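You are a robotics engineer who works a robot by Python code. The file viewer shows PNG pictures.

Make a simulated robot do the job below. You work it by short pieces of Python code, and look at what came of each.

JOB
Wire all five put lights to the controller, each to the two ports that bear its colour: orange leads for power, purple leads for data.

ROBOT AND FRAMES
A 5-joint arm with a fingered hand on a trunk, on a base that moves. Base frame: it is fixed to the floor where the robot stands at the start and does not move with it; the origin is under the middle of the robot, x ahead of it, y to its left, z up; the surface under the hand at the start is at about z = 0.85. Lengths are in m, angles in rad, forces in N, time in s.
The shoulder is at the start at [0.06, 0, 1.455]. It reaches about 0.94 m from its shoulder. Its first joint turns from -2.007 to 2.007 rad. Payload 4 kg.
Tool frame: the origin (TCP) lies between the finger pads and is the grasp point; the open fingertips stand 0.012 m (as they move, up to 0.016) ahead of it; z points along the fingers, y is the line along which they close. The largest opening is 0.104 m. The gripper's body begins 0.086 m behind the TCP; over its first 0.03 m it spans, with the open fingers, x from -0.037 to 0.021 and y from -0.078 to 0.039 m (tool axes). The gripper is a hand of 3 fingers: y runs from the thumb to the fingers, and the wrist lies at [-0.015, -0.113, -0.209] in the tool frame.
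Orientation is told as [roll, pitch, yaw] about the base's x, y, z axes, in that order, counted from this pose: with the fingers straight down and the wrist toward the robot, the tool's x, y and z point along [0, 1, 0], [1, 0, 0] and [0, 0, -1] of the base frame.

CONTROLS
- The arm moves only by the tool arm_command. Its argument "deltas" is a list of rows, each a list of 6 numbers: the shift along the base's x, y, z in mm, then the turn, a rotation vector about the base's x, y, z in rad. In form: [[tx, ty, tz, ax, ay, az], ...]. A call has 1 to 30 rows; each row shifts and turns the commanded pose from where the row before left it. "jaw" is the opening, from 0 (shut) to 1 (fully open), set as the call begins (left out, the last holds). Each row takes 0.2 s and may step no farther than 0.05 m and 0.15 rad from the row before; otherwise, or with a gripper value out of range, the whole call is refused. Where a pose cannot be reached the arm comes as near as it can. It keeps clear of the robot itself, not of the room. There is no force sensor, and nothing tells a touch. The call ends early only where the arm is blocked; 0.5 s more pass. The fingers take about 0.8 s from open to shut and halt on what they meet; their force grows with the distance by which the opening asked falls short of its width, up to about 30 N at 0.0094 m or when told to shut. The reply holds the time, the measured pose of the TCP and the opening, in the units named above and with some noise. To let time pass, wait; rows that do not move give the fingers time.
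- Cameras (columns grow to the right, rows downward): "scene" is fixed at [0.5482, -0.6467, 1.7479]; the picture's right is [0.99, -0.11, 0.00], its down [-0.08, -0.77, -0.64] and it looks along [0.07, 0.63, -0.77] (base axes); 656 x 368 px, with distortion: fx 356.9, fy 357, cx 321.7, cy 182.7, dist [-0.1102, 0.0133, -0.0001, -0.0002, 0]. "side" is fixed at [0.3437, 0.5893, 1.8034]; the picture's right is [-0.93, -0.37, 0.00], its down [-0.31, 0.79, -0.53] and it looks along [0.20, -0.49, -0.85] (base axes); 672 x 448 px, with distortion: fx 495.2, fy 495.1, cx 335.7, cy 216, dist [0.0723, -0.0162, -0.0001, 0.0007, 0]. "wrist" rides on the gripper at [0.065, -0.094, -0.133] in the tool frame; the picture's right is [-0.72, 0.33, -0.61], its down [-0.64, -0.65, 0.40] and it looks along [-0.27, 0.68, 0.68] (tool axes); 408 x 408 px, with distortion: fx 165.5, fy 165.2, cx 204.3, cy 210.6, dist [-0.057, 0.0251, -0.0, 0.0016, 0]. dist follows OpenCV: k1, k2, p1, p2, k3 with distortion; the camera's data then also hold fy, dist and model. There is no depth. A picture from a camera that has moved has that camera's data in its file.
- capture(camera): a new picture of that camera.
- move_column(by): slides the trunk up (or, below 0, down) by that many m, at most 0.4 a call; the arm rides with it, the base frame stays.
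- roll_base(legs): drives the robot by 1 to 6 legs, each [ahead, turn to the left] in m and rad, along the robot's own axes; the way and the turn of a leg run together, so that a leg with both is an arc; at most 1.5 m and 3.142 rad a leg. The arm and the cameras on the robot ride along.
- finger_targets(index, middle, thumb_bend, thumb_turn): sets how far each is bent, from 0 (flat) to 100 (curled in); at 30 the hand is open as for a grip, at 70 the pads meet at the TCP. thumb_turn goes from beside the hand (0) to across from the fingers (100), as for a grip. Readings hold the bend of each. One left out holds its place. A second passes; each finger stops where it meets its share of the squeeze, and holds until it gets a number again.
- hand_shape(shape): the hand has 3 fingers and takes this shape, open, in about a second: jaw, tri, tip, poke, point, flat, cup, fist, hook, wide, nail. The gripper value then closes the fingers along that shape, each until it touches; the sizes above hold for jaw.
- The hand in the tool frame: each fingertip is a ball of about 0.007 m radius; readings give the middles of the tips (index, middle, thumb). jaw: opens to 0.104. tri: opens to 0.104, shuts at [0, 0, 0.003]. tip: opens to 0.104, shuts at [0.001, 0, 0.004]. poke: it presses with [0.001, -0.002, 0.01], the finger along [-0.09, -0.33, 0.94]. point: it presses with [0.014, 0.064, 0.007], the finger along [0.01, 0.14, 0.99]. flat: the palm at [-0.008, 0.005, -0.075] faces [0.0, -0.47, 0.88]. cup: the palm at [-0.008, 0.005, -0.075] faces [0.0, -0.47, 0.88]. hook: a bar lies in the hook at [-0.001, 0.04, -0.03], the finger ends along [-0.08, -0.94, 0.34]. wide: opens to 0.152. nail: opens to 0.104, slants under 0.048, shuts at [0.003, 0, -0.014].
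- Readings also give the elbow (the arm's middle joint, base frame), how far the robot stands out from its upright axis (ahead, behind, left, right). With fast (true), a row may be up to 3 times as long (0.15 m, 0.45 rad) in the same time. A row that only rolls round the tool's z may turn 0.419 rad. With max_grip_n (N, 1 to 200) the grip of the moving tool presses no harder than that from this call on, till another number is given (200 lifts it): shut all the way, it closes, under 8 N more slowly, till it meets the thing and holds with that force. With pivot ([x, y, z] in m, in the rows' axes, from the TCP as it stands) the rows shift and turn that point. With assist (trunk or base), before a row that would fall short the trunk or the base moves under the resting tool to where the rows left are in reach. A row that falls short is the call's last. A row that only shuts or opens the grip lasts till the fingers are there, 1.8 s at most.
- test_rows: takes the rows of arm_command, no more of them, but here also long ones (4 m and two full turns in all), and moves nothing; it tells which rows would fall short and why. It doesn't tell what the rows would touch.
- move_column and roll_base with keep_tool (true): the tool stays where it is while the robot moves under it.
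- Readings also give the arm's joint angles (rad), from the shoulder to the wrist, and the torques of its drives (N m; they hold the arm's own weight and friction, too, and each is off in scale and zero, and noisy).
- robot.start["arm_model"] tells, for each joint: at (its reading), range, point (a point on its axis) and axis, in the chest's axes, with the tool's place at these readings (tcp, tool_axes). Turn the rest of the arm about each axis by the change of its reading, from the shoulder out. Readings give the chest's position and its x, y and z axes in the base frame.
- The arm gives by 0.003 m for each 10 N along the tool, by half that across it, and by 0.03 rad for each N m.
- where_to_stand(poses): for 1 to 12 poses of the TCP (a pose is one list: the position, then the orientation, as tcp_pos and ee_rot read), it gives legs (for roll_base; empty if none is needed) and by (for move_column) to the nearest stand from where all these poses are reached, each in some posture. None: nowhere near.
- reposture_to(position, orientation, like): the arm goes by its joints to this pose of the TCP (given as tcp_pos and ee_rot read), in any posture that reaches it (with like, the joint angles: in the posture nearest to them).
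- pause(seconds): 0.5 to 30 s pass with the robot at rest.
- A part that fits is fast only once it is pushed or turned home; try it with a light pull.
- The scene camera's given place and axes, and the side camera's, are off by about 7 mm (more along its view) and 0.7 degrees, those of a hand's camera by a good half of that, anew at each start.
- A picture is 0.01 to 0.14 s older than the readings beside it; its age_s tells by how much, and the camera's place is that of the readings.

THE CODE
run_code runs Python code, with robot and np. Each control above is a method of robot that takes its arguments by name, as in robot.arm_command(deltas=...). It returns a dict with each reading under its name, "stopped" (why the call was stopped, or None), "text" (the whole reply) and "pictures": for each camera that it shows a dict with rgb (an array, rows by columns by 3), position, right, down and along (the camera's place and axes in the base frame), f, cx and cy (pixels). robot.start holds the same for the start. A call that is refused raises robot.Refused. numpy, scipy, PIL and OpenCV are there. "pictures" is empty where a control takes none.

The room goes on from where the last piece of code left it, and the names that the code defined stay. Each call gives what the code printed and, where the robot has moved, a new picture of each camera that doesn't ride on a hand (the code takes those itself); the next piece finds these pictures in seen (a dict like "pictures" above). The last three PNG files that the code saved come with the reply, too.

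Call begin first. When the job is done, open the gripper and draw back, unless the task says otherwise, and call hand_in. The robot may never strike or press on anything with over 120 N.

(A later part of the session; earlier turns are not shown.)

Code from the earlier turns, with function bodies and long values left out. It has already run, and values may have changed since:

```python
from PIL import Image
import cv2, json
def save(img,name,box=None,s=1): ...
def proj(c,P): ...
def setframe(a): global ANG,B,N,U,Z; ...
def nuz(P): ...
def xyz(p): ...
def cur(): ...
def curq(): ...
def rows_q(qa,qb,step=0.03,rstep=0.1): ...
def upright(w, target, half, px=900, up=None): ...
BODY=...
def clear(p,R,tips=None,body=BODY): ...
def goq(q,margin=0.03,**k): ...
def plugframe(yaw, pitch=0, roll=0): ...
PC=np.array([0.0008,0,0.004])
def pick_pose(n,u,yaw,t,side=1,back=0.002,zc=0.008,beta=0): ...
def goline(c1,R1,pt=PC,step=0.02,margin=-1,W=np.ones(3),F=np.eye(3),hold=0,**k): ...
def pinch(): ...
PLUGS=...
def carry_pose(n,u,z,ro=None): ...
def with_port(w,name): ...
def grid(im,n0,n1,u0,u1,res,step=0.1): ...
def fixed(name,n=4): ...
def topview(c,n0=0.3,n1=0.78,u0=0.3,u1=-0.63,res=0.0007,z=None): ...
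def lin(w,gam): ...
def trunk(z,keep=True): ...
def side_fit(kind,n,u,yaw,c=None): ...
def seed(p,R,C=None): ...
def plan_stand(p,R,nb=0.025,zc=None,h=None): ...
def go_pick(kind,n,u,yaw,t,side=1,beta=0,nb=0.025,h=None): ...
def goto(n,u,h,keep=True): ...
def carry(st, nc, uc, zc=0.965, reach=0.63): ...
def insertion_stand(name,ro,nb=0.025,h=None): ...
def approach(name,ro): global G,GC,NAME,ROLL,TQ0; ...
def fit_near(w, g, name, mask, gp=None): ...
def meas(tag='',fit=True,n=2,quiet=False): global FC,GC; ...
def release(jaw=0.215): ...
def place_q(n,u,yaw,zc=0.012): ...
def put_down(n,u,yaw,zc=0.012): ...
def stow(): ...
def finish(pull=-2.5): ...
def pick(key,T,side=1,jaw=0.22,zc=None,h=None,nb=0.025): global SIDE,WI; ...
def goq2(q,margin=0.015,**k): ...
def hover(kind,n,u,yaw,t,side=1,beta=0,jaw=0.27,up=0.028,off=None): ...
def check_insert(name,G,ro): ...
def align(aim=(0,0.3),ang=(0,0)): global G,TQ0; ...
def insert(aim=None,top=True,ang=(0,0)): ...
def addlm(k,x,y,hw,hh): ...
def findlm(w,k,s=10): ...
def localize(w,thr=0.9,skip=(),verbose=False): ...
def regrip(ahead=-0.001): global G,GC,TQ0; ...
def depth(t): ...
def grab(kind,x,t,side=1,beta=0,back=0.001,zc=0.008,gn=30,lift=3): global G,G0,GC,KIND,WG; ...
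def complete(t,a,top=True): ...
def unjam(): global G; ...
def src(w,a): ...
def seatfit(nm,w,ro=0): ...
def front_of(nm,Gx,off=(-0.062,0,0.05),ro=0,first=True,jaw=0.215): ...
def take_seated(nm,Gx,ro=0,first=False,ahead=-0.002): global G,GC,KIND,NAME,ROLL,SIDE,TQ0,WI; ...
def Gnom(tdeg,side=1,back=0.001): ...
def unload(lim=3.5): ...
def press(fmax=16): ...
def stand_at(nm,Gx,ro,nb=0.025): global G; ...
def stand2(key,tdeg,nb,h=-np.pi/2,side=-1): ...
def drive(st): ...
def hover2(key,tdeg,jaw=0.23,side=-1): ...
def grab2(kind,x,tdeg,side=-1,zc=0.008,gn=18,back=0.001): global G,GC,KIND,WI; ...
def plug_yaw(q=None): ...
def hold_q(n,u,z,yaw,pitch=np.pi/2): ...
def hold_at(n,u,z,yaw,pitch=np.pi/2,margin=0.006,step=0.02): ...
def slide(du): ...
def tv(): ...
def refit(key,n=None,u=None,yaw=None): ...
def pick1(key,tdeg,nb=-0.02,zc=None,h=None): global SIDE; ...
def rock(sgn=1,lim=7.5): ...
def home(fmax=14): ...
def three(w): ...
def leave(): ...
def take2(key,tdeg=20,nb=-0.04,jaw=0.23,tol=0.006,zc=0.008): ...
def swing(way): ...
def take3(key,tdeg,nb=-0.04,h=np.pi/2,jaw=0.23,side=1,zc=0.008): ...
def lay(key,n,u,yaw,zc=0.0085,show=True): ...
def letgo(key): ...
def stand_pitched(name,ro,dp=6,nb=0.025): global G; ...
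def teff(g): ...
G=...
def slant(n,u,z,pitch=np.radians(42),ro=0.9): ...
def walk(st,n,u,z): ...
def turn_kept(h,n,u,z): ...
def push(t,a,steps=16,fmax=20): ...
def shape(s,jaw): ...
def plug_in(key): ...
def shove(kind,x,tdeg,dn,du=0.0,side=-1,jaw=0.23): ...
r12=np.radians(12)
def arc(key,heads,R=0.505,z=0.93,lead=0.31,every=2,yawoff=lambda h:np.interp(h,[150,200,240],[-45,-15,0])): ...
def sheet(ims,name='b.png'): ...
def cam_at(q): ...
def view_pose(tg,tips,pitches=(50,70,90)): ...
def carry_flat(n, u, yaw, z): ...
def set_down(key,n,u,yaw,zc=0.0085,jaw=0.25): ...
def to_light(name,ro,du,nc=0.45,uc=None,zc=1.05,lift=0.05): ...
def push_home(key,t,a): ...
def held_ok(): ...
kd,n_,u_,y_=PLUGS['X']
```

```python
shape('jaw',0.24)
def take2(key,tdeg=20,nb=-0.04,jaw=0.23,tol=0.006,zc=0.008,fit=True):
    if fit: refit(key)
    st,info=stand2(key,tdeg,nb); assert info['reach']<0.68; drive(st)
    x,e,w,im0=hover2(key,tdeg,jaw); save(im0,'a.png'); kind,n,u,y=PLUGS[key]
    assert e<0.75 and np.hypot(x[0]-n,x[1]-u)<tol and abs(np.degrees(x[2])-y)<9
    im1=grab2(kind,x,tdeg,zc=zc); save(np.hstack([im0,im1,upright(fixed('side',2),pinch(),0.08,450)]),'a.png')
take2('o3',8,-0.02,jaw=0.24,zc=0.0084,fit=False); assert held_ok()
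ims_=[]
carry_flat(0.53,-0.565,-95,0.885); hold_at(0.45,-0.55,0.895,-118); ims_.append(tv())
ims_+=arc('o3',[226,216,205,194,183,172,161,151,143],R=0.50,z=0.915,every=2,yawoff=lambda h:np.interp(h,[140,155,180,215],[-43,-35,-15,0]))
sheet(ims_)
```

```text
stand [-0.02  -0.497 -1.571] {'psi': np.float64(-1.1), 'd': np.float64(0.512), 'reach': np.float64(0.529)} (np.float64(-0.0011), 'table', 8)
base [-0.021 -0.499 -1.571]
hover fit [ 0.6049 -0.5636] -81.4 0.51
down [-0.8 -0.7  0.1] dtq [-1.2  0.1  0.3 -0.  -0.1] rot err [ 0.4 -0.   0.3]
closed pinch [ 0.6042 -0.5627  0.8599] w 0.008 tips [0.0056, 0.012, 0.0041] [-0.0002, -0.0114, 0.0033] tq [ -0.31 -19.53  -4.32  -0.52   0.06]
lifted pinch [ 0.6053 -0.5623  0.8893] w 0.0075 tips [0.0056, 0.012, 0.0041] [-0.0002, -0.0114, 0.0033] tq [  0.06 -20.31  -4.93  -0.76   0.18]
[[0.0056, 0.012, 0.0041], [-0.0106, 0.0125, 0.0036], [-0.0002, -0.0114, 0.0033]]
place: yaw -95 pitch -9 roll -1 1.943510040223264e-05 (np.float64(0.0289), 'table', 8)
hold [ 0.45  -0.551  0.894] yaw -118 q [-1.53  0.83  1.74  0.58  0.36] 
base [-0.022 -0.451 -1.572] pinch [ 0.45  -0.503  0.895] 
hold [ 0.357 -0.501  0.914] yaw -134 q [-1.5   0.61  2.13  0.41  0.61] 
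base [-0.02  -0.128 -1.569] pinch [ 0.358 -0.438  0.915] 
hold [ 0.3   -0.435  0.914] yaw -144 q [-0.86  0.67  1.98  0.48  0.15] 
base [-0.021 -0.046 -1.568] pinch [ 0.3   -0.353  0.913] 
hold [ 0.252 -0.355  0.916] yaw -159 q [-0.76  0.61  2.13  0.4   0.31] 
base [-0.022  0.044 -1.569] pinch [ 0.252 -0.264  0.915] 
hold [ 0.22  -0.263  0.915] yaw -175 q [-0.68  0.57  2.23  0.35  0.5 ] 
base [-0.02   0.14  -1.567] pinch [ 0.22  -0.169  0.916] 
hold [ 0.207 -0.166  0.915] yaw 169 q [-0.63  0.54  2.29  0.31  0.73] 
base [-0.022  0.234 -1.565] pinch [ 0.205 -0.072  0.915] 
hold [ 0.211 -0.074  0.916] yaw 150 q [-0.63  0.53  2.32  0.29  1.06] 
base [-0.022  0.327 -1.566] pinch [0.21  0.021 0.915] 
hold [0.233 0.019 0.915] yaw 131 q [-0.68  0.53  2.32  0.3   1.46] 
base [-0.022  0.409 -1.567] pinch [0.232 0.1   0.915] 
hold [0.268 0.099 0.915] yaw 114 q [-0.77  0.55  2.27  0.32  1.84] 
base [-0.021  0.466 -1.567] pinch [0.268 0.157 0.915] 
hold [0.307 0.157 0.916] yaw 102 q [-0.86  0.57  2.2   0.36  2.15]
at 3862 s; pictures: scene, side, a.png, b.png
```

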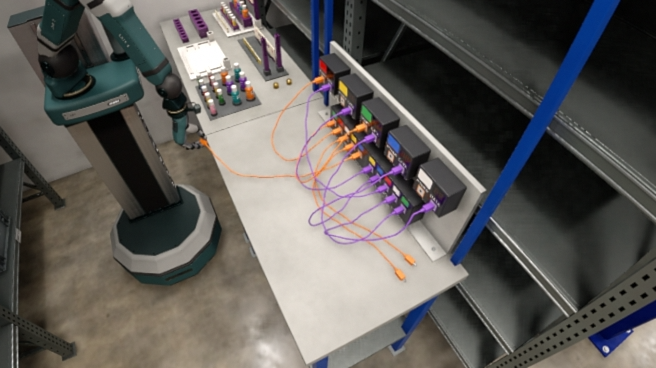

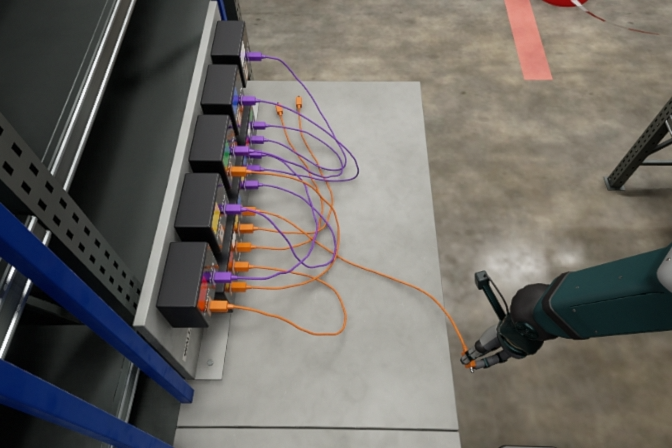

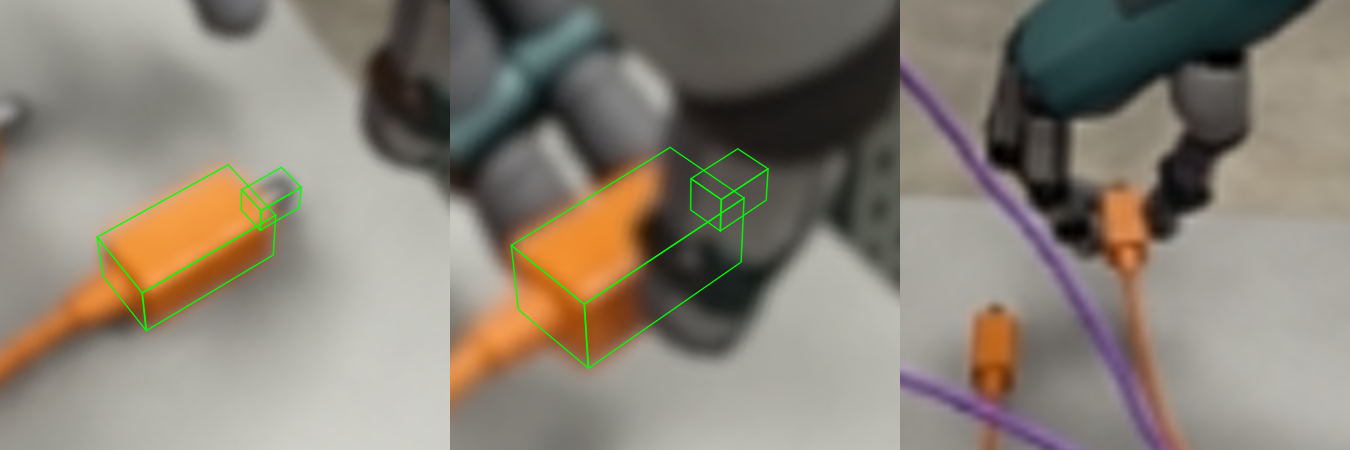

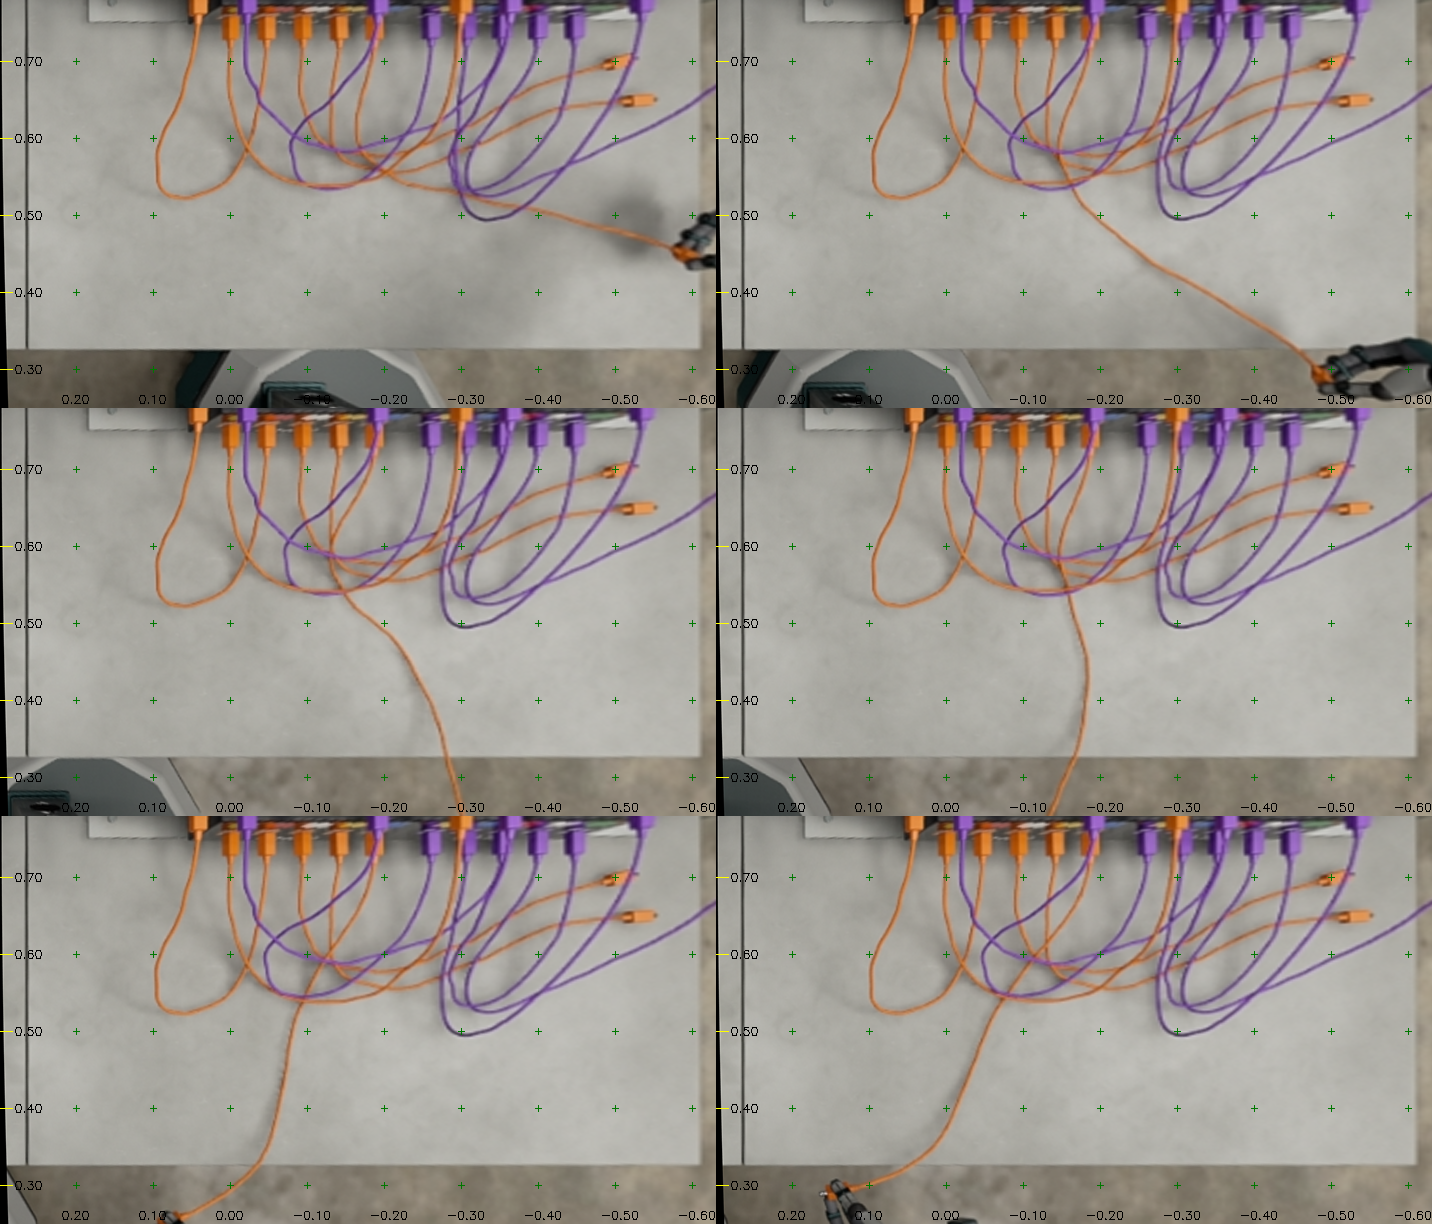

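```python
hold_at(0.385,0.165,0.915,-280)
lay('o3',0.42,0.165,74); letgo('o3'); refit('o3'); save(np.array(Image.open('a.png')),'b.png')
kd,n_,u_,y_=PLUGS['o3']
if abs(n_-0.42)<0.008 and abs(u_-0.165)<0.008 and abs(y_-74)<16:
    shape('tip',0.22); pick1('o3',56,nb=-0.09,zc=0.0078); print(teff(G),held_ok()); st,info=stand_pitched('LP_blue',r12,3)
```

```text
hold [0.384 0.168 0.913] yaw 80 q [-1.03  0.66  2.01  0.47  2.7 ] 
lay stand [-0.021  0.443 -1.567] {'psi': np.float64(-25.6), 'd': np.float64(0.606), 'reach': np.float64(0.621)}
hold [0.42  0.162 0.921] yaw 74 q [-1.07  0.7   1.89  0.55  2.84] 
place: yaw 74 pitch 2 roll -0 6.115929071153285e-06 (np.float64(0.0024), 'table', 8)
q [-1.07  1.22  1.1   1.48  2.87]
hold [0.421 0.163 1.021] yaw 74 q [-1.07  0.49  1.88  0.78  2.85] 
o3 [ 0.4194  0.1667 62.6838] 0.32
[-0.09  -0.074  0.45 ] {'psi': np.float64(20.4), 'd': np.float64(0.286), 'reach': np.float64(0.376)}
base [-0.086 -0.071  0.413]
stand [-0.09  -0.074  0.45 ] {'psi': np.float64(20.4), 'd': np.float64(0.286), 'reach': np.float64(0.376)}
base [-0.086 -0.071  0.413]
hover fit [0.4189 0.1657] 62.3 0.27
down [-0.5  0.9  0.4] dtq [-1.1  1.7  0.4  0.6 -0. ] rot err [0.3 0.1 0.4]
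closed pinch [0.4172 0.1663 0.8587] w 0.0072 tips [0.0035, 0.0112, 0.0043] [0.0008, -0.0116, 0.0028] tq [ -0.27 -16.75   0.2   -0.62   0.  ]
closed fit [2.6 2.3] 7.9 0.46
G0 vs pinch [ 4.  -2.2 -1.9]
lifted pinch [0.4178 0.1658 0.8881] w 0.0071 tips [0.0002, 0.0117, 0.0039] [0.0008, -0.0116, 0.0028] tq [ -0.01 -16.48  -0.37  -1.08   0.13]
lift fit [-1.1  0.3 -1.6  0.   0.8 -6.8] 0.53
[[0.0002, 0.0117, 0.0039], [-0.009, -0.0016, -0.059], [0.0008, -0.0116, 0.0028]]
(np.float64(57.11126971360059), np.float64(-0.453047705775167)) True
insert stand [ 0.025  0.187 -0.45 ] {'psi': np.float64(-37.8), 'd': np.float64(0.583), 'reach': np.float64(0.584)} (np.float64(0.0182), 'lights', 8)
at 3908 s; pictures: scene, side, b.png, a.png
```

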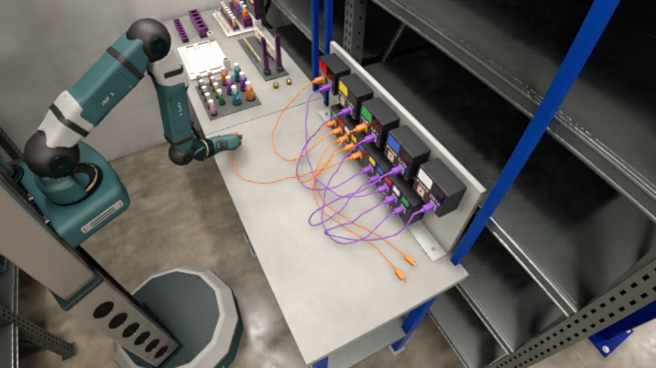

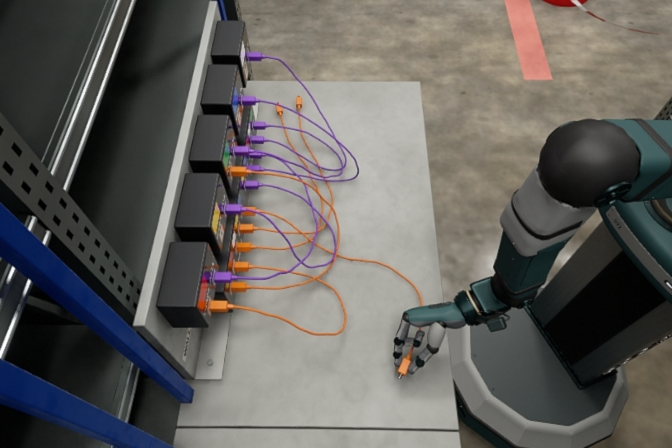

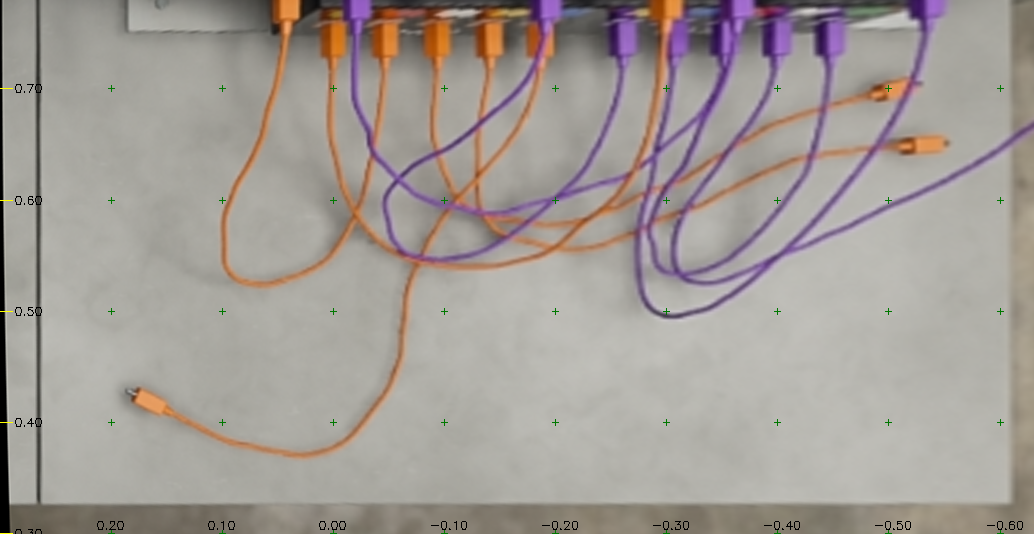

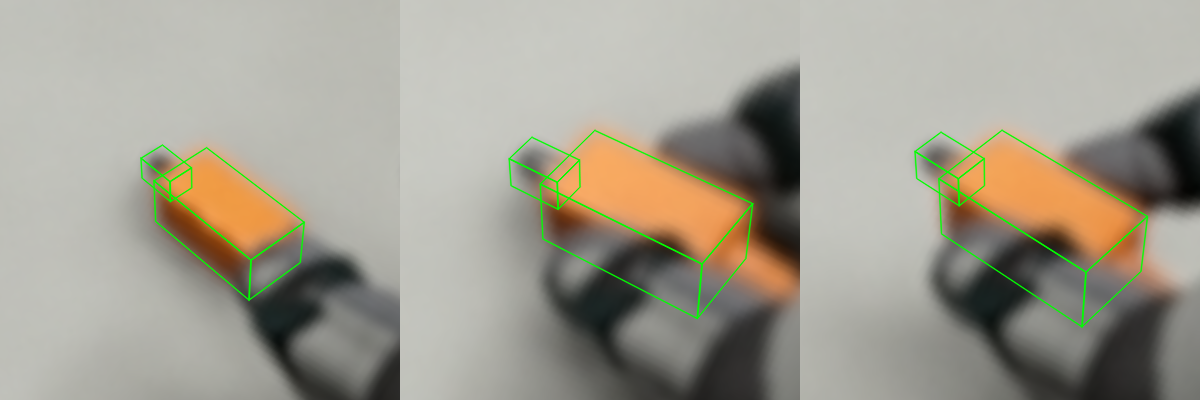

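```python
goline(pinch()+xyz([0.0,0,0.04]),cur()[1]); carry_pose(0.38,0.07,0.96,ro=1.1); carry_pose(0.33,-0.09,0.97,ro=0.8); carry_pose(0.35,-0.22,1.0,ro=0.6)
to_light('LP_blue',r12,0.46,nc=0.40,uc=-0.26,lift=0)
```

```text
carry -0.26 -0.26 -0.26
base [ 0.031  0.169 -0.344] t 3958.4
final q [ 0.3002  0.8974  1.4171 -0.1547  1.394 ] err 0.0 [ 0.5 -0.   0. ] clear (np.float64(0.0513), 'lights', 5) cam n [ 0.6555 -0.2176  1.2041]
far tip [-24.3, -1.7, 1.8] ang [-1.0, 1.1, 9.6] F [1.0, 0.4, -0.1] fit [1.0, -0.8, 0.7, 0.1, -0.8, -0.6] 0.43 np 9 0.11
[56.3 -0.1]
at 3965 s; pictures: scene, side, a.png
```

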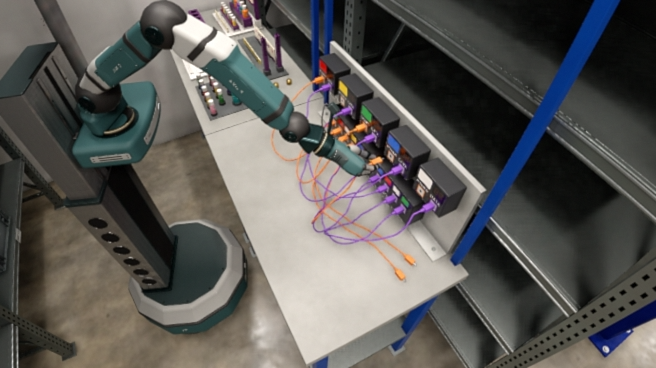

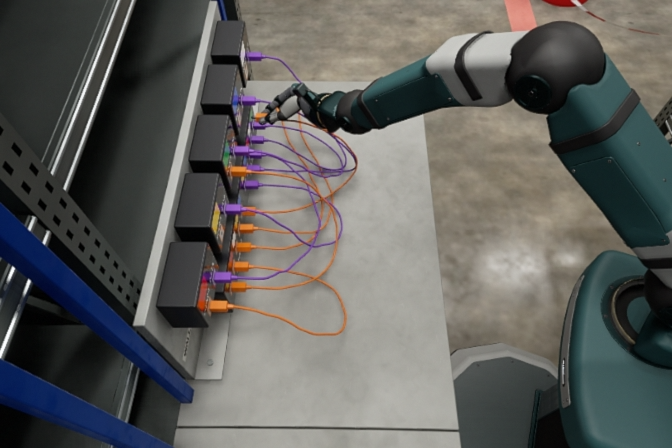

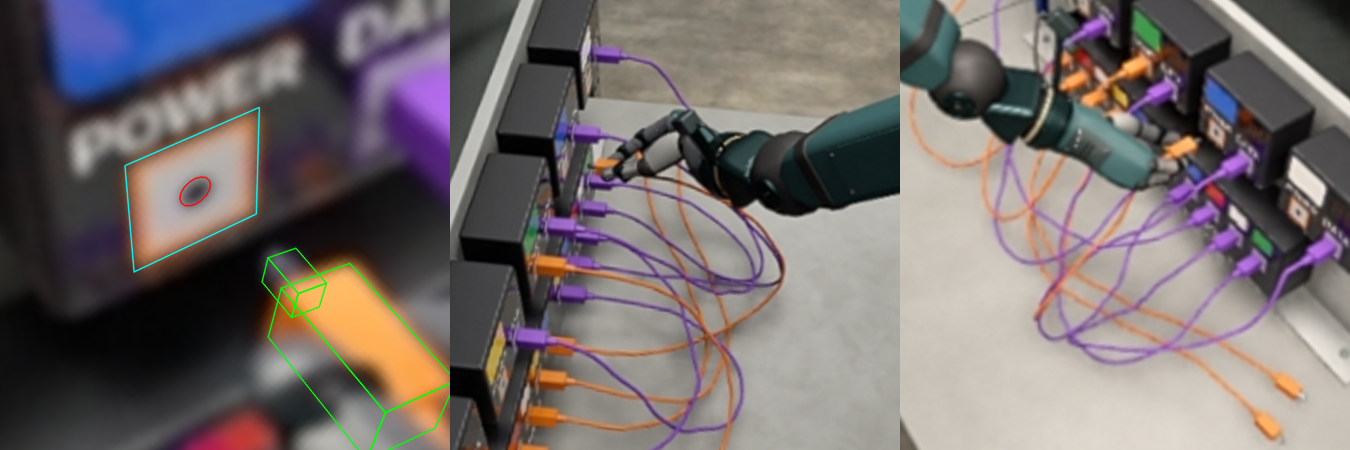

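```python
print(plug_in('o3'))
```

```text
8mm tip [-9.2, 0.3, 0.1] ang [0.3, 0.3, 10.4] F [0.2, 0.6, 0.6] fit [-0.2, 0.0, 0.0, 0.3, -0.1, 0.3] 0.37 np 9 0.13
4mm tip [-4.4, 1.1, -0.2] ang [1.6, -0.3, 10.2] F [-1.3, 1.0, 1.1] fit [-0.4, 0.2, -0.1, -0.1, 0.5, 1.4] 0.45 np 9 0.12
adj tip [-3.3, 0.5, -0.5] ang [1.7, -0.2, 10.3] F [0.6, 0.6, 0.2] fit [-0.4, 0.1, -0.1, -0.0, 0.4, 1.5] 0.47 np 8 0.11
adj tip [-3.7, -0.4, 0.5] ang [1.6, -0.4, 9.9] F [1.2, -0.7, -0.1] fit [-0.4, 0.2, 0.0, -0.5, 0.6, 1.4] 0.50 np 8 0.13
clear (np.float64(0.0684), 'lights', 5)
push tip [-1.5, -0.3, 0.5] ang [1.8, 0.3, 9.6] F [-0.8, 0.5, 0.4] fit [-0.1, 0.1, 0.0, -0.2, -0.6, 0.2] 0.50 np 9 0.12
push tip [-0.1, -0.9, -0.6] ang [2.2, -1.5, 8.7] F [0.2, 0.1, 1.2] fit [-0.3, 0.1, -0.1, -1.1, 1.2, 0.3] 0.51 np 7 0.14
push tip [0.9, -0.4, -0.1] ang [2.7, -3.0, 10.3] F [1.1, -0.1, 0.9] fit [-0.9, 0.3, -0.2, 0.4, 2.8, 0.5] 0.52 np 6 0.12
push tip [2.0, -0.7, -0.3] ang [1.1, -1.8, 11.3] F [4.2, 1.0, 0.2] fit [-0.9, -0.0, -0.1, 0.8, 1.1, -0.7] 0.58 np 6 0.14
push tip [2.8, -0.5, -0.3] ang [1.1, -1.7, 11.3] F [7.1, 1.0, -0.3] fit [-1.1, -0.1, -0.0, 0.7, 1.0, -0.8] 0.60 np 6 0.13
push tip [3.6, -0.5, -0.2] ang [1.3, -1.3, 11.1] F [8.5, 2.3, -0.0] fit [-1.5, -0.0, -0.0, 0.5, 0.7, -0.5] 0.58 np 4 0.12
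push tip [4.3, -0.4, -0.1] ang [0.8, -1.3, 11.6] F [9.8, 3.9, 0.6] fit [-1.7, 0.0, -0.1, 0.5, 0.8, -0.7] 0.58 np 6 0.12
push tip [7.7, -0.5, -0.7] ang [0.9, -1.5, 11.4] F [7.4, 4.1, 0.5] fit [-1.7, -0.0, -0.1, 0.3, 1.1, -0.9] 0.55 np 7 0.13
in
press tip [8.2, -0.4, -0.4] ang [1.2, -1.7, 11.2] F [8.3, 3.1, 1.4] fit [-1.8, 0.0, -0.1, 0.1, 1.4, -0.6] 0.55 np 7 0.13
press tip [8.3, -0.5, -0.7] ang [1.1, -1.7, 11.5] F [12.1, 2.1, 0.3] fit [-2.1, 0.1, -0.2, 0.3, 1.4, -0.7] 0.50 np 6 0.14
press tip [8.3, -0.3, -0.6] ang [1.1, -1.8, 11.5] F [14.8, 2.5, -0.1] fit [-2.3, 0.1, -0.2, 0.3, 1.3, -0.8] 0.49 np 5 0.14
press tip [8.3, -0.3, -0.8] ang [0.9, -2.5, 11.6] F [20.6, 1.2, -0.8] fit [-2.9, 0.2, -0.3, 0.1, 1.9, -1.0] 0.45 np 5 0.14
pulled [-5.2  0.9 -0.7] tip [ 8.6 -0.5 -1.1] held
pressed [10.9  0.3 -2.9] [ 8.2 -0.2 -0.3] [-0.3 -1.3 11.2]
unloaded [ 0.6  1.5 -0.4]
seated LP_blue [-1.2 -0.3 -0.   3.5 -0.3 -2.4] 0.39
True
at 4004 s; pictures: scene, side, c.png, a.png, b.png
```

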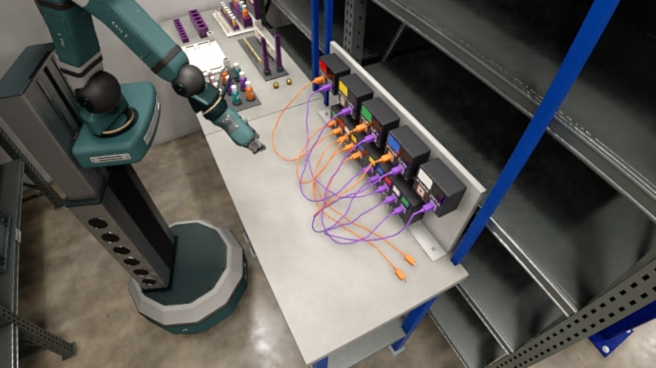

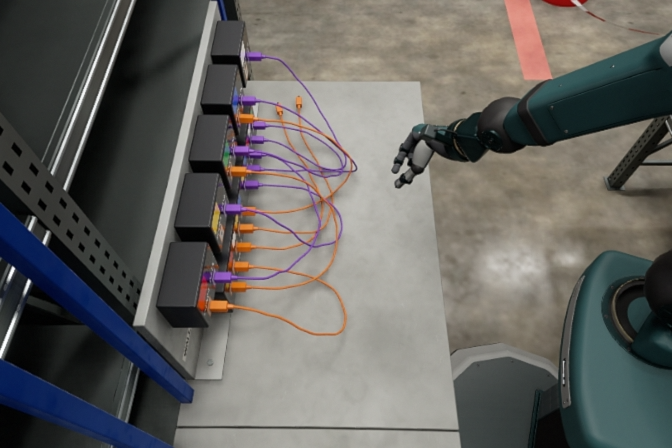

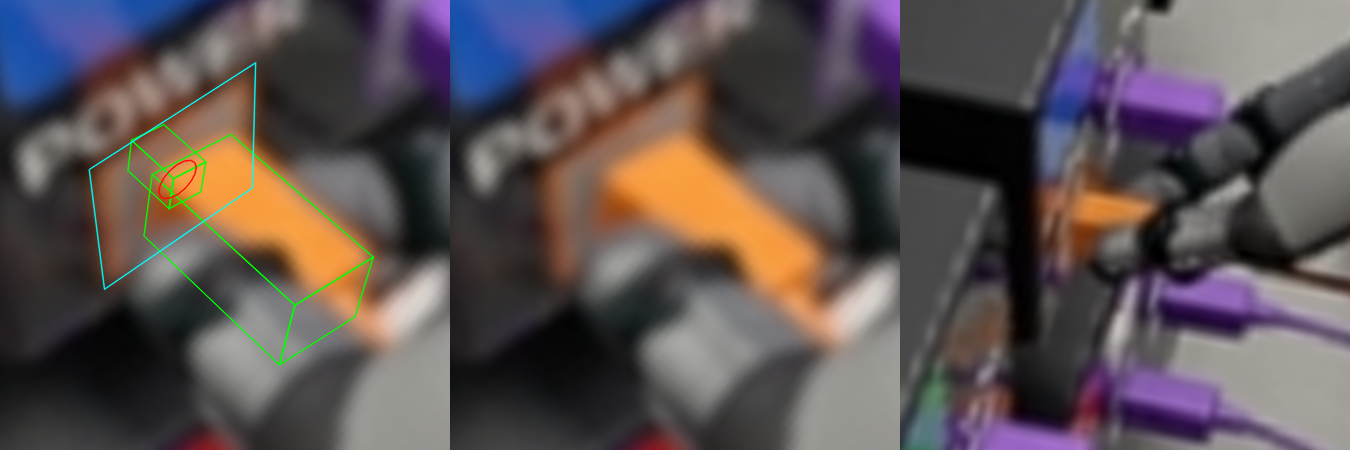

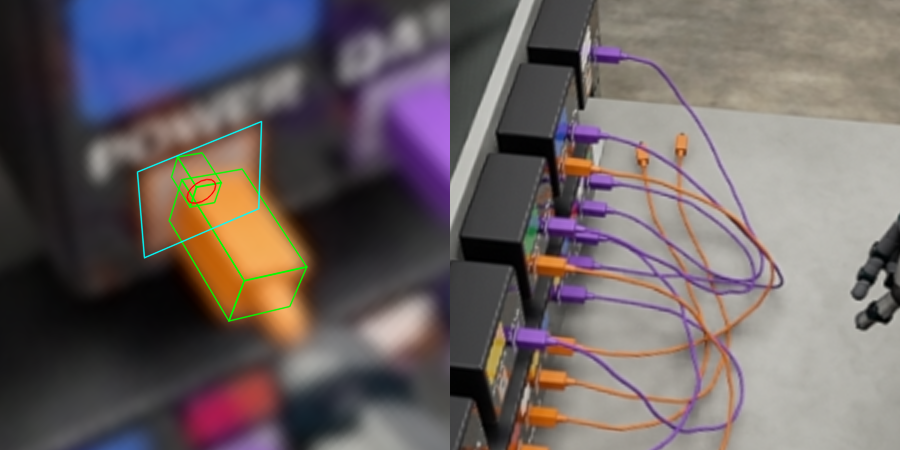

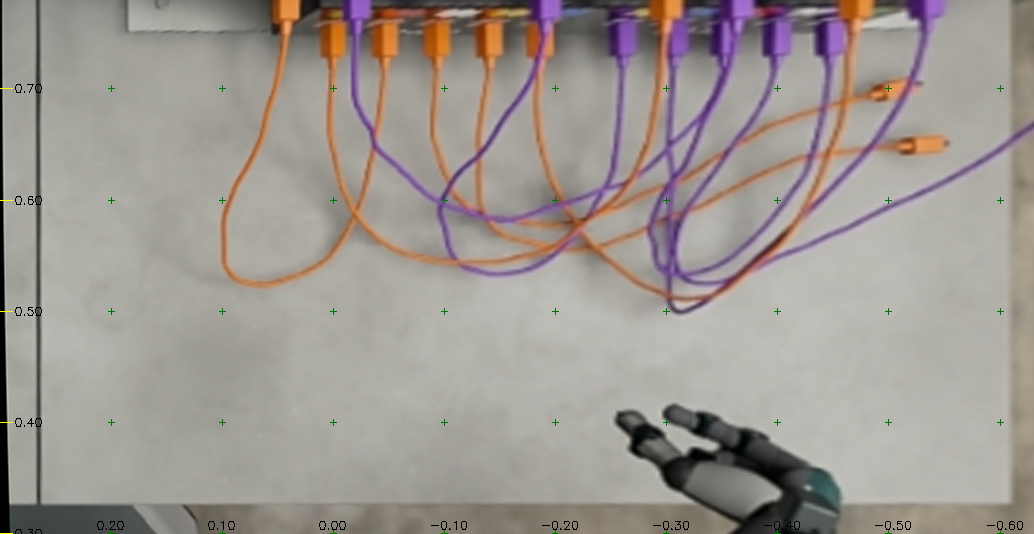

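```python
goq(np.array([-0.6,0.05,2.42,0.05,0.5]),margin=0.03) if False else None
cs_=fixed('side',4); cn_=fixed('scene',4)
def purple(c):
    I=np.asarray(c['rgb'],np.float32); return np.clip((I[...,2]+I[...,0])/2-I[...,1],0,None)
def samp(M,c,P):
    uv=proj(c,P).astype(np.float32); return cv2.remap(M,uv[:,0][None],uv[:,1][None],cv2.INTER_LINEAR)[0]
Ms,Mn=purple(cs_),purple(cn_); CAB=[]
uu,zz=np.meshgrid(np.arange(-0.52,-0.30,0.002),np.arange(0.855,1.07,0.002)); pu,pz=-0.472,1.046
for n_ in np.arange(0.70,0.52,-0.01):
    P=xyz(np.c_[np.full(uu.size,n_),uu.ravel(),zz.ravel()]); s=np.minimum(samp(Ms,cs_,P),samp(Mn,cn_,P))*(np.hypot(uu.ravel()-pu,zz.ravel()-pz)<0.028)
    i=s.argmax(); pu,pz=uu.ravel()[i],zz.ravel()[i]; CAB.append([n_,pu,pz]); print(round(n_,2),round(pu,3),round(pz,3),round(float(s[i])))
CAB=np.array(CAB)
def cab_clear(p,R):
    S=list(BODY)+[([0.04,-0.10,-0.17],0.015),([0,0.035,-0.04],0.018)]
    return min((round(float(np.linalg.norm(CAB-nuz(p+R@np.array(c)),axis=1).min()-r),3),i) for i,(c,r) in enumerate(S))
for k_ in ('o2','o1'):
    for t_ in (8,0,-6):
        kd,n_,u_,y_=PLUGS[k_]; p,R=pick_pose(n_,u_,np.radians(y_),np.radians(t_),-1); F_=plugframe(np.radians(y_))
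        print(k_,t_,cab_clear(p,R),cab_clear(p+[0,0,0.03],R),cab_clear(p+0.03*F_[:,0]+[0,0,0.028],R),cab_clear(p+0.03*F_[:,0]+[0,0,0.09]-N*max(0,n_-0.64),R),plan_stand(p,R,0.02,h=-np.pi/2),clear(p+[0,0,0.03],R))
```

```text
0.7 -0.474 1.045 35
0.69 -0.472 1.045 36
0.68 -0.476 1.039 30
0.67 -0.478 1.027 27
0.66 -0.48 1.011 28
0.65 -0.478 0.995 24
0.64 -0.472 0.985 28
0.63 -0.468 0.975 26
0.62 -0.458 0.967 27
0.61 -0.45 0.957 25
0.6 -0.44 0.943 26
0.59 -0.428 0.929 27
0.58 -0.416 0.921 26
0.57 -0.402 0.913 26
0.56 -0.39 0.901 25
0.55 -0.372 0.893 27
0.54 -0.356 0.883 32
0.53 -0.336 0.881 28
o2 8 (0.021, 3) (0.014, 4) (0.044, 4) (0.043, 5) ((0.02, np.float64(-0.3905713226747503), -1.5707963267948966), {'psi': np.float64(-7.4), 'd': np.float64(0.52), 'reach': np.float64(0.537)}) (np.float64(0.0307), 'table', 8)
o2 0 (0.036, 3) (0.027, 4) (0.057, 4) (0.053, 5) ((0.02, np.float64(-0.5149901861734261), -1.5707963267948966), {'psi': np.float64(3.1), 'd': np.float64(0.518), 'reach': np.float64(0.535)}) (np.float64(0.0306), 'table', 8)
o2 -6 (0.047, 3) (0.037, 4) (0.066, 4) (0.06, 5) ((0.02, np.float64(-0.6098699815759268), -1.5707963267948966), {'psi': np.float64(11.0), 'd': np.float64(0.528), 'reach': np.float64(0.545)}) (np.float64(0.0305), 'table', 8)
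o1 8 (-0.006, 2) (-0.009, 3) (0.021, 3) (0.014, 5) ((0.02, np.float64(-0.4987928346485037), -1.5707963267948966), {'psi': np.float64(4.4), 'd': np.float64(0.567), 'reach': np.float64(0.583)}) (np.float64(0.0299), 'lights', 5)
o1 0 (0.011, 2) (0.007, 3) (0.037, 3) (0.024, 5) ((0.02, np.float64(-0.636224496393121), -1.5707963267948966), {'psi': np.float64(14.8), 'd': np.float64(0.593), 'reach': np.float64(0.608)}) (np.float64(0.0284), 'lights', 5)
o1 -6 (0.025, 2) (0.019, 3) (0.049, 3) (0.031, 5) ((0.02, np.float64(-0.7484177721351395), -1.5707963267948966), {'psi': np.float64(22.7), 'd': np.float64(0.628), 'reach': np.float64(0.642)}) (np.float64(0.0281), 'lights', 5)
at 4004 s; pictures: none, as the robot has not moved
```

```python
shape('jaw',0.24)
def path_cab(q):
    rows,P=rows_q(curq(),q); return min(cab_clear(*x) for x in P)
st,info=stand2('o2',5,0.0); drive(st)
kd,n_,u_,y_=PLUGS['o2']; p,R=pick_pose(n_,u_,np.radians(y_),np.radians(5),-1)
q,e,er=seed(p+xyz([-0.13,-0.04,0.08]),R); assert goq2(q,margin=0.02,jaw=0.24) is not None
goline(p+R@PC+xyz([0,-0.04,0.04]),R,margin=0.01); print(cab_clear(*cur()))
x,e,w,im0=hover2('o2',5,0.24); save(im0,'a.png'); assert e<0.75 and np.hypot(x[0]-n_,x[1]-u_)<0.006
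im1=grab2('P',x,5,zc=0.0084); save(np.hstack([im0,im1,upright(fixed('side',2),pinch(),0.08,450)]),'a.png'); print(held_ok(),cab_clear(*cur()))
```

```text
stand [ 0.    -0.436 -1.571] {'psi': np.float64(-3.5), 'd': np.float64(0.537), 'reach': np.float64(0.553)} (np.float64(-0.0001), 'table', 8)
base [-0.004 -0.43  -1.569]
(0.052, 4)
hover fit [ 0.6473 -0.5266] -87.0 0.54
down [0.1 1.3 0.4] dtq [-0.7  1.7  1.4  0.3 -0. ] rot err [-0.2 -0.  -0.2]
closed pinch [ 0.6479 -0.5241  0.8597] w 0.0097 tips [0.0068, 0.0104, 0.0035] [-0.0003, -0.0127, 0.0028] tq [ -0.79 -20.69  -3.94  -0.31   0.06]
lifted pinch [ 0.6472 -0.5243  0.8874] w 0.0097 tips [0.0054, 0.0115, 0.0043] [-0.0003, -0.0127, 0.0028] tq [ -0.48 -21.91  -5.57  -0.79   0.09]
[[0.0054, 0.0115, 0.0043], [-0.011, 0.0106, 0.0042], [-0.0003, -0.0127, 0.0028]]
True (0.018, 4)
at 4036 s; pictures: scene, side, a.png
```

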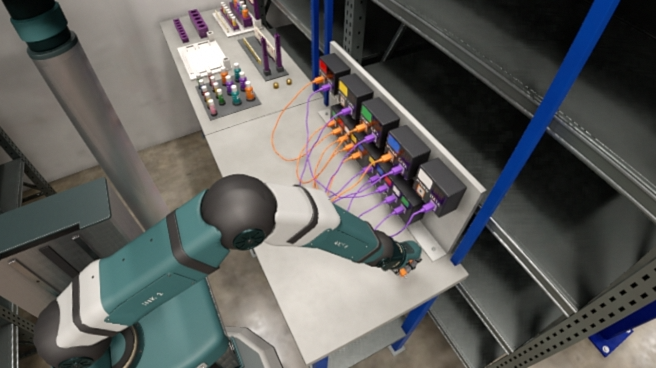

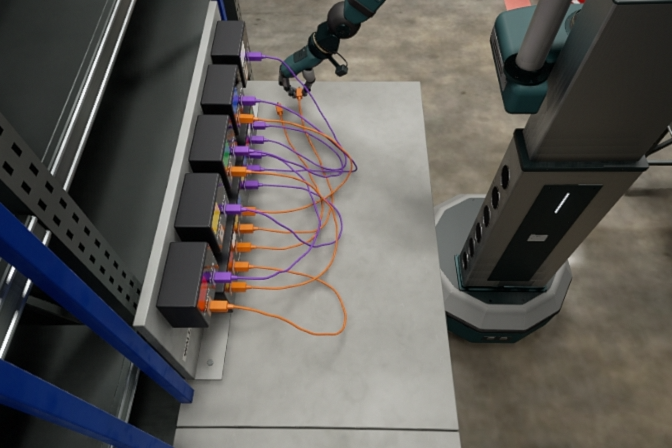

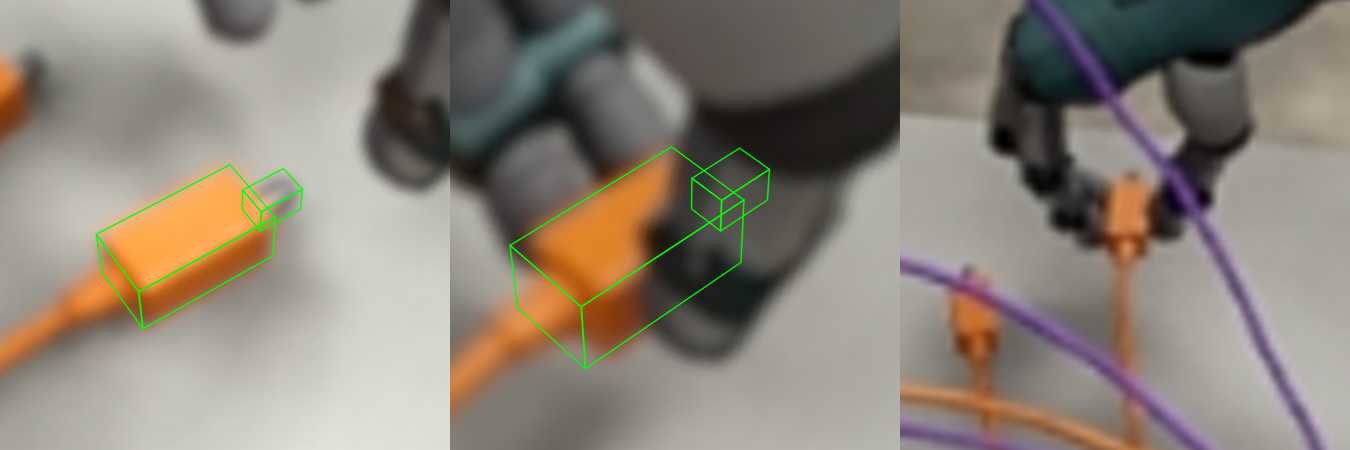

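```python
ims_=[]
carry_flat(0.58,-0.54,-93,0.88); print(cab_clear(*cur())); carry_flat(0.51,-0.53,-103,0.88); hold_at(0.44,-0.51,0.89,-120); ims_.append(tv())
ims_+=arc('o2',[226,216,205,194,183,172,161,152,145],R=0.50,z=0.91,every=2,yawoff=lambda h:np.interp(h,[140,155,180,215],[-43,-35,-15,0]))
sheet(ims_)
```

```text
place: yaw -93 pitch -3 roll 0 5.985176908147479e-06 (np.float64(0.0235), 'table', 8)
(0.056, 5)
place: yaw -103 pitch -10 roll -2 2.1805862010767995e-05 (np.float64(0.0226), 'table', 9)
hold [ 0.441 -0.511  0.89 ] yaw -120 q [-1.46  0.79  1.84  0.51  0.36] 
base [-0.004 -0.379 -1.569] pinch [ 0.44  -0.46   0.889] 
hold [ 0.358 -0.459  0.909] yaw -134 q [-1.42  0.6   2.17  0.37  0.56] 
base [-0.006 -0.084 -1.569] pinch [ 0.359 -0.393  0.909] 
hold [ 0.299 -0.392  0.909] yaw -144 q [-0.83  0.67  2.03  0.45  0.15] 
base [-0.005 -0.002 -1.569] pinch [ 0.299 -0.311  0.909] 
hold [ 0.252 -0.31   0.911] yaw -159 q [-0.73  0.6   2.17  0.37  0.31] 
base [-0.004  0.087 -1.569] pinch [ 0.252 -0.22   0.91 ] 
hold [ 0.22  -0.221  0.911] yaw -175 q [-0.64  0.56  2.26  0.32  0.5 ] 
base [-0.006  0.185 -1.569] pinch [ 0.219 -0.125  0.912] 
hold [ 0.206 -0.125  0.91 ] yaw 169 q [-0.59  0.54  2.32  0.28  0.72] 
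base [-0.006  0.28  -1.569] pinch [ 0.207 -0.029  0.911] 
hold [ 0.21 -0.03  0.91] yaw 151 q [-0.58  0.53  2.35  0.26  1.04] 
base [-0.006  0.371 -1.569] pinch [0.209 0.061 0.91 ] 
hold [0.234 0.065 0.909] yaw 131 q [-0.65  0.53  2.35  0.26  1.46] 
base [-0.006  0.443 -1.568] pinch [0.234 0.134 0.909] 
hold [0.263 0.136 0.91 ] yaw 115 q [-0.74  0.54  2.33  0.28  1.81] 
base [-0.007  0.492 -1.568] pinch [0.262 0.186 0.91 ] 
hold [0.295 0.188 0.91 ] yaw 105 q [-0.82  0.56  2.27  0.31  2.08]
at 4070 s; pictures: scene, side, b.png
```

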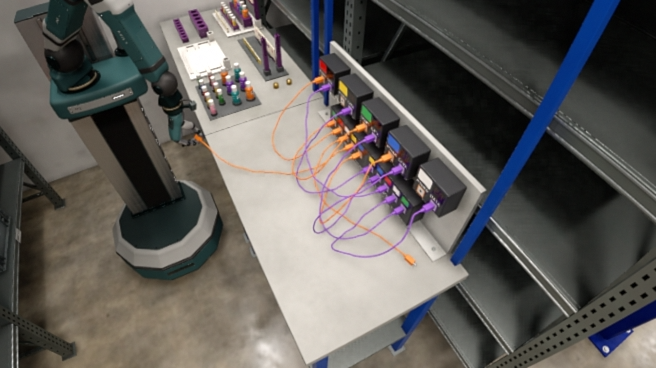

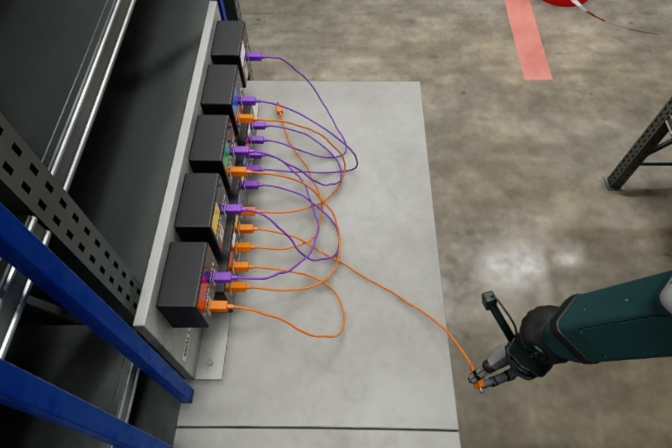

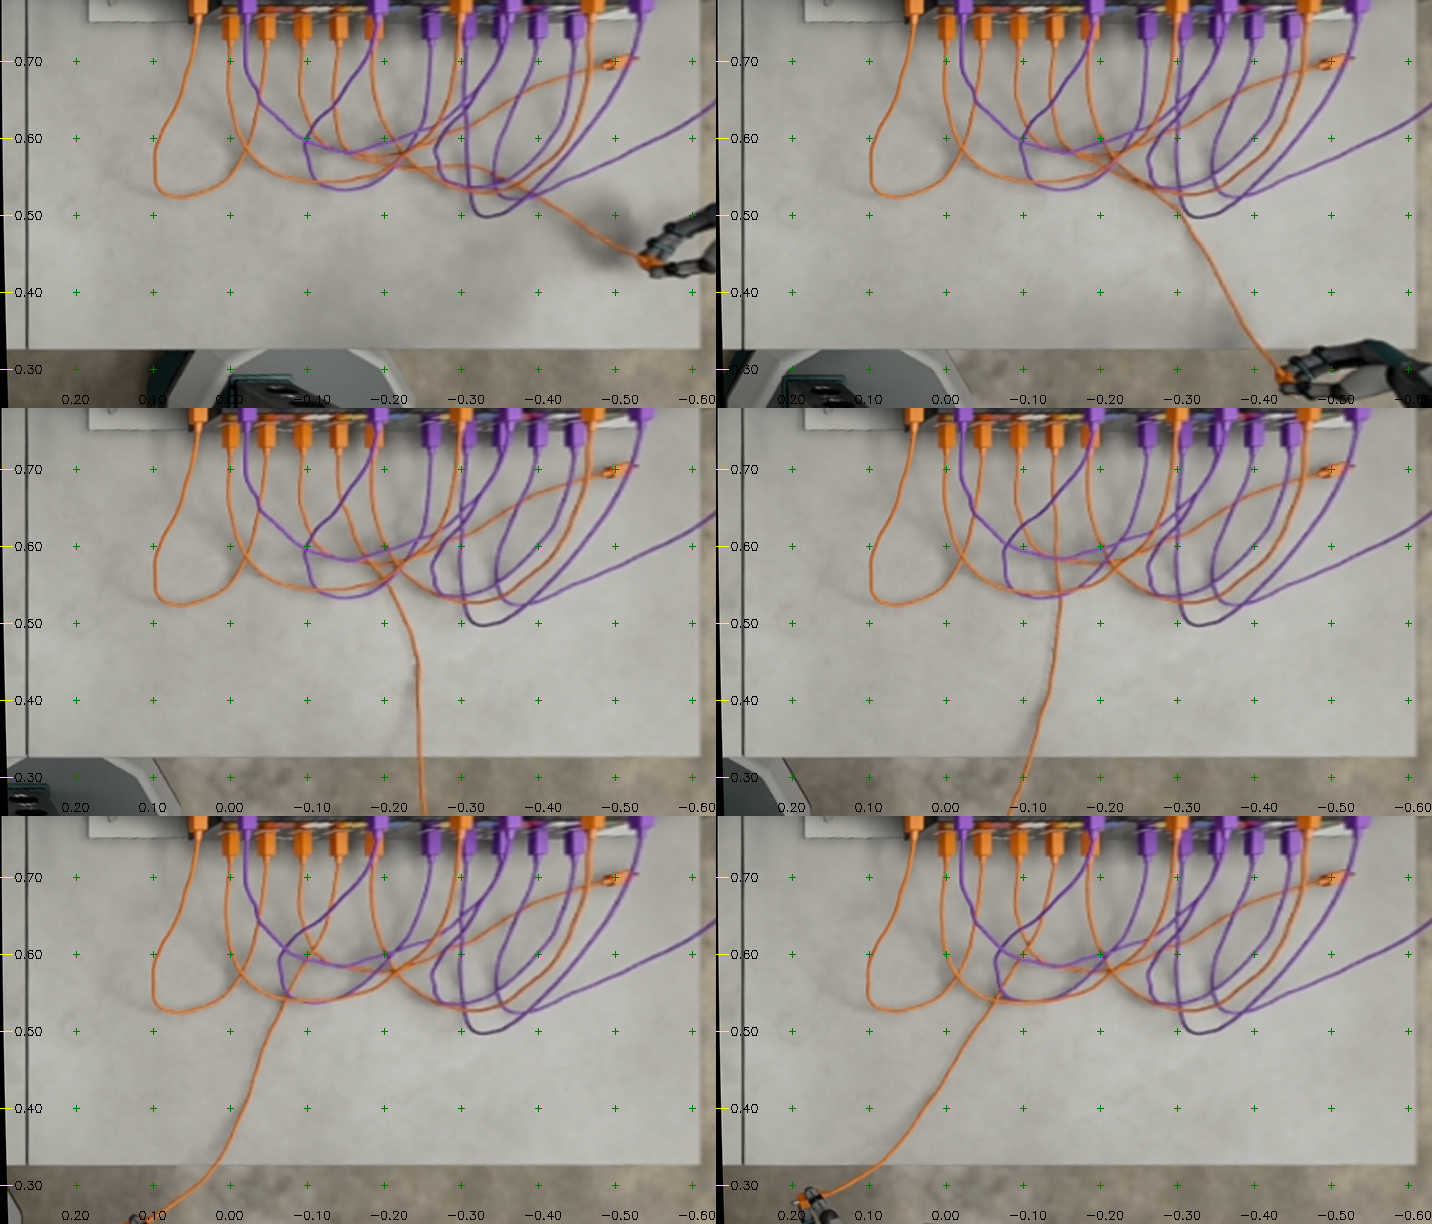

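```python
hold_at(0.375,0.19,0.915,-280)
lay('o2',0.42,0.185,76); letgo('o2'); refit('o2'); save(np.array(Image.open('a.png')),'b.png')
kd,n_,u_,y_=PLUGS['o2']
if abs(n_-0.42)<0.008 and abs(u_-0.185)<0.008 and abs(y_-76)<18:
    shape('tip',0.22); pick1('o2',56,nb=-0.09,zc=0.0078); print(teff(G),held_ok()); st,info=stand_pitched('LP_yellow',r12,3)
```

```text
hold [0.375 0.19  0.916] yaw 80 q [-1.    0.63  2.09  0.42  2.69] 
lay stand [-0.007  0.418 -1.568] {'psi': np.float64(-21.0), 'd': np.float64(0.573), 'reach': np.float64(0.588)}
hold [0.422 0.186 0.922] yaw 76 q [-1.2   0.62  2.05  0.46  2.96] 
place: yaw 76 pitch 0 roll -0 8.56905448276497e-07 (np.float64(0.0024), 'table', 8)
q [-1.2   1.1   1.35  1.33  2.98]
hold [0.419 0.184 1.022] yaw 76 q [-1.2   0.39  2.06  0.7   2.96] 
o2 [ 0.4218  0.1883 72.0217] 0.32
[-0.09  -0.148  0.45 ] {'psi': np.float64(29.8), 'd': np.float64(0.336), 'reach': np.float64(0.415)}
base [-0.09  -0.154  0.449]
stand [-0.09  -0.148  0.45 ] {'psi': np.float64(29.8), 'd': np.float64(0.336), 'reach': np.float64(0.414)}
base [-0.09  -0.154  0.449]
hover fit [0.4231 0.1867] 70.7 0.27
down [-1.2 -0.6  0.2] dtq [-0.2  2.5  1.6  0.7 -0.1] rot err [0.8 0.3 1.5]
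closed pinch [0.4213 0.1858 0.8585] w 0.0097 tips [0.0001, 0.012, 0.0036] [0.0007, -0.0121, 0.0031] tq [ -0.22 -16.67  -0.48  -0.39  -0.01]
closed fit [0.3 0.9] 1.4 0.43
G0 vs pinch [ 2.2 -0.6 -1.7]
lifted pinch [0.4198 0.1852 0.8876] w 0.0106 tips [0.0007, 0.0117, 0.0042] [0.0007, -0.0121, 0.0031] tq [ -0.13 -17.89  -1.59  -1.1    0.05]
lift fit [ 0.  -0.1 -0.  -0.9  1.8 -1. ] 0.52
[[0.0007, 0.0117, 0.0042], [-0.0074, -0.0019, -0.0589], [0.0007, -0.0121, 0.0031]]
(np.float64(58.43053172845902), np.float64(1.704389742525886)) True
insert stand [ 0.025  0.411 -0.45 ] {'psi': np.float64(-35.0), 'd': np.float64(0.556), 'reach': np.float64(0.557)} (np.float64(0.0167), 'lights', 8)
at 4121 s; pictures: scene, side, b.png, a.png
```

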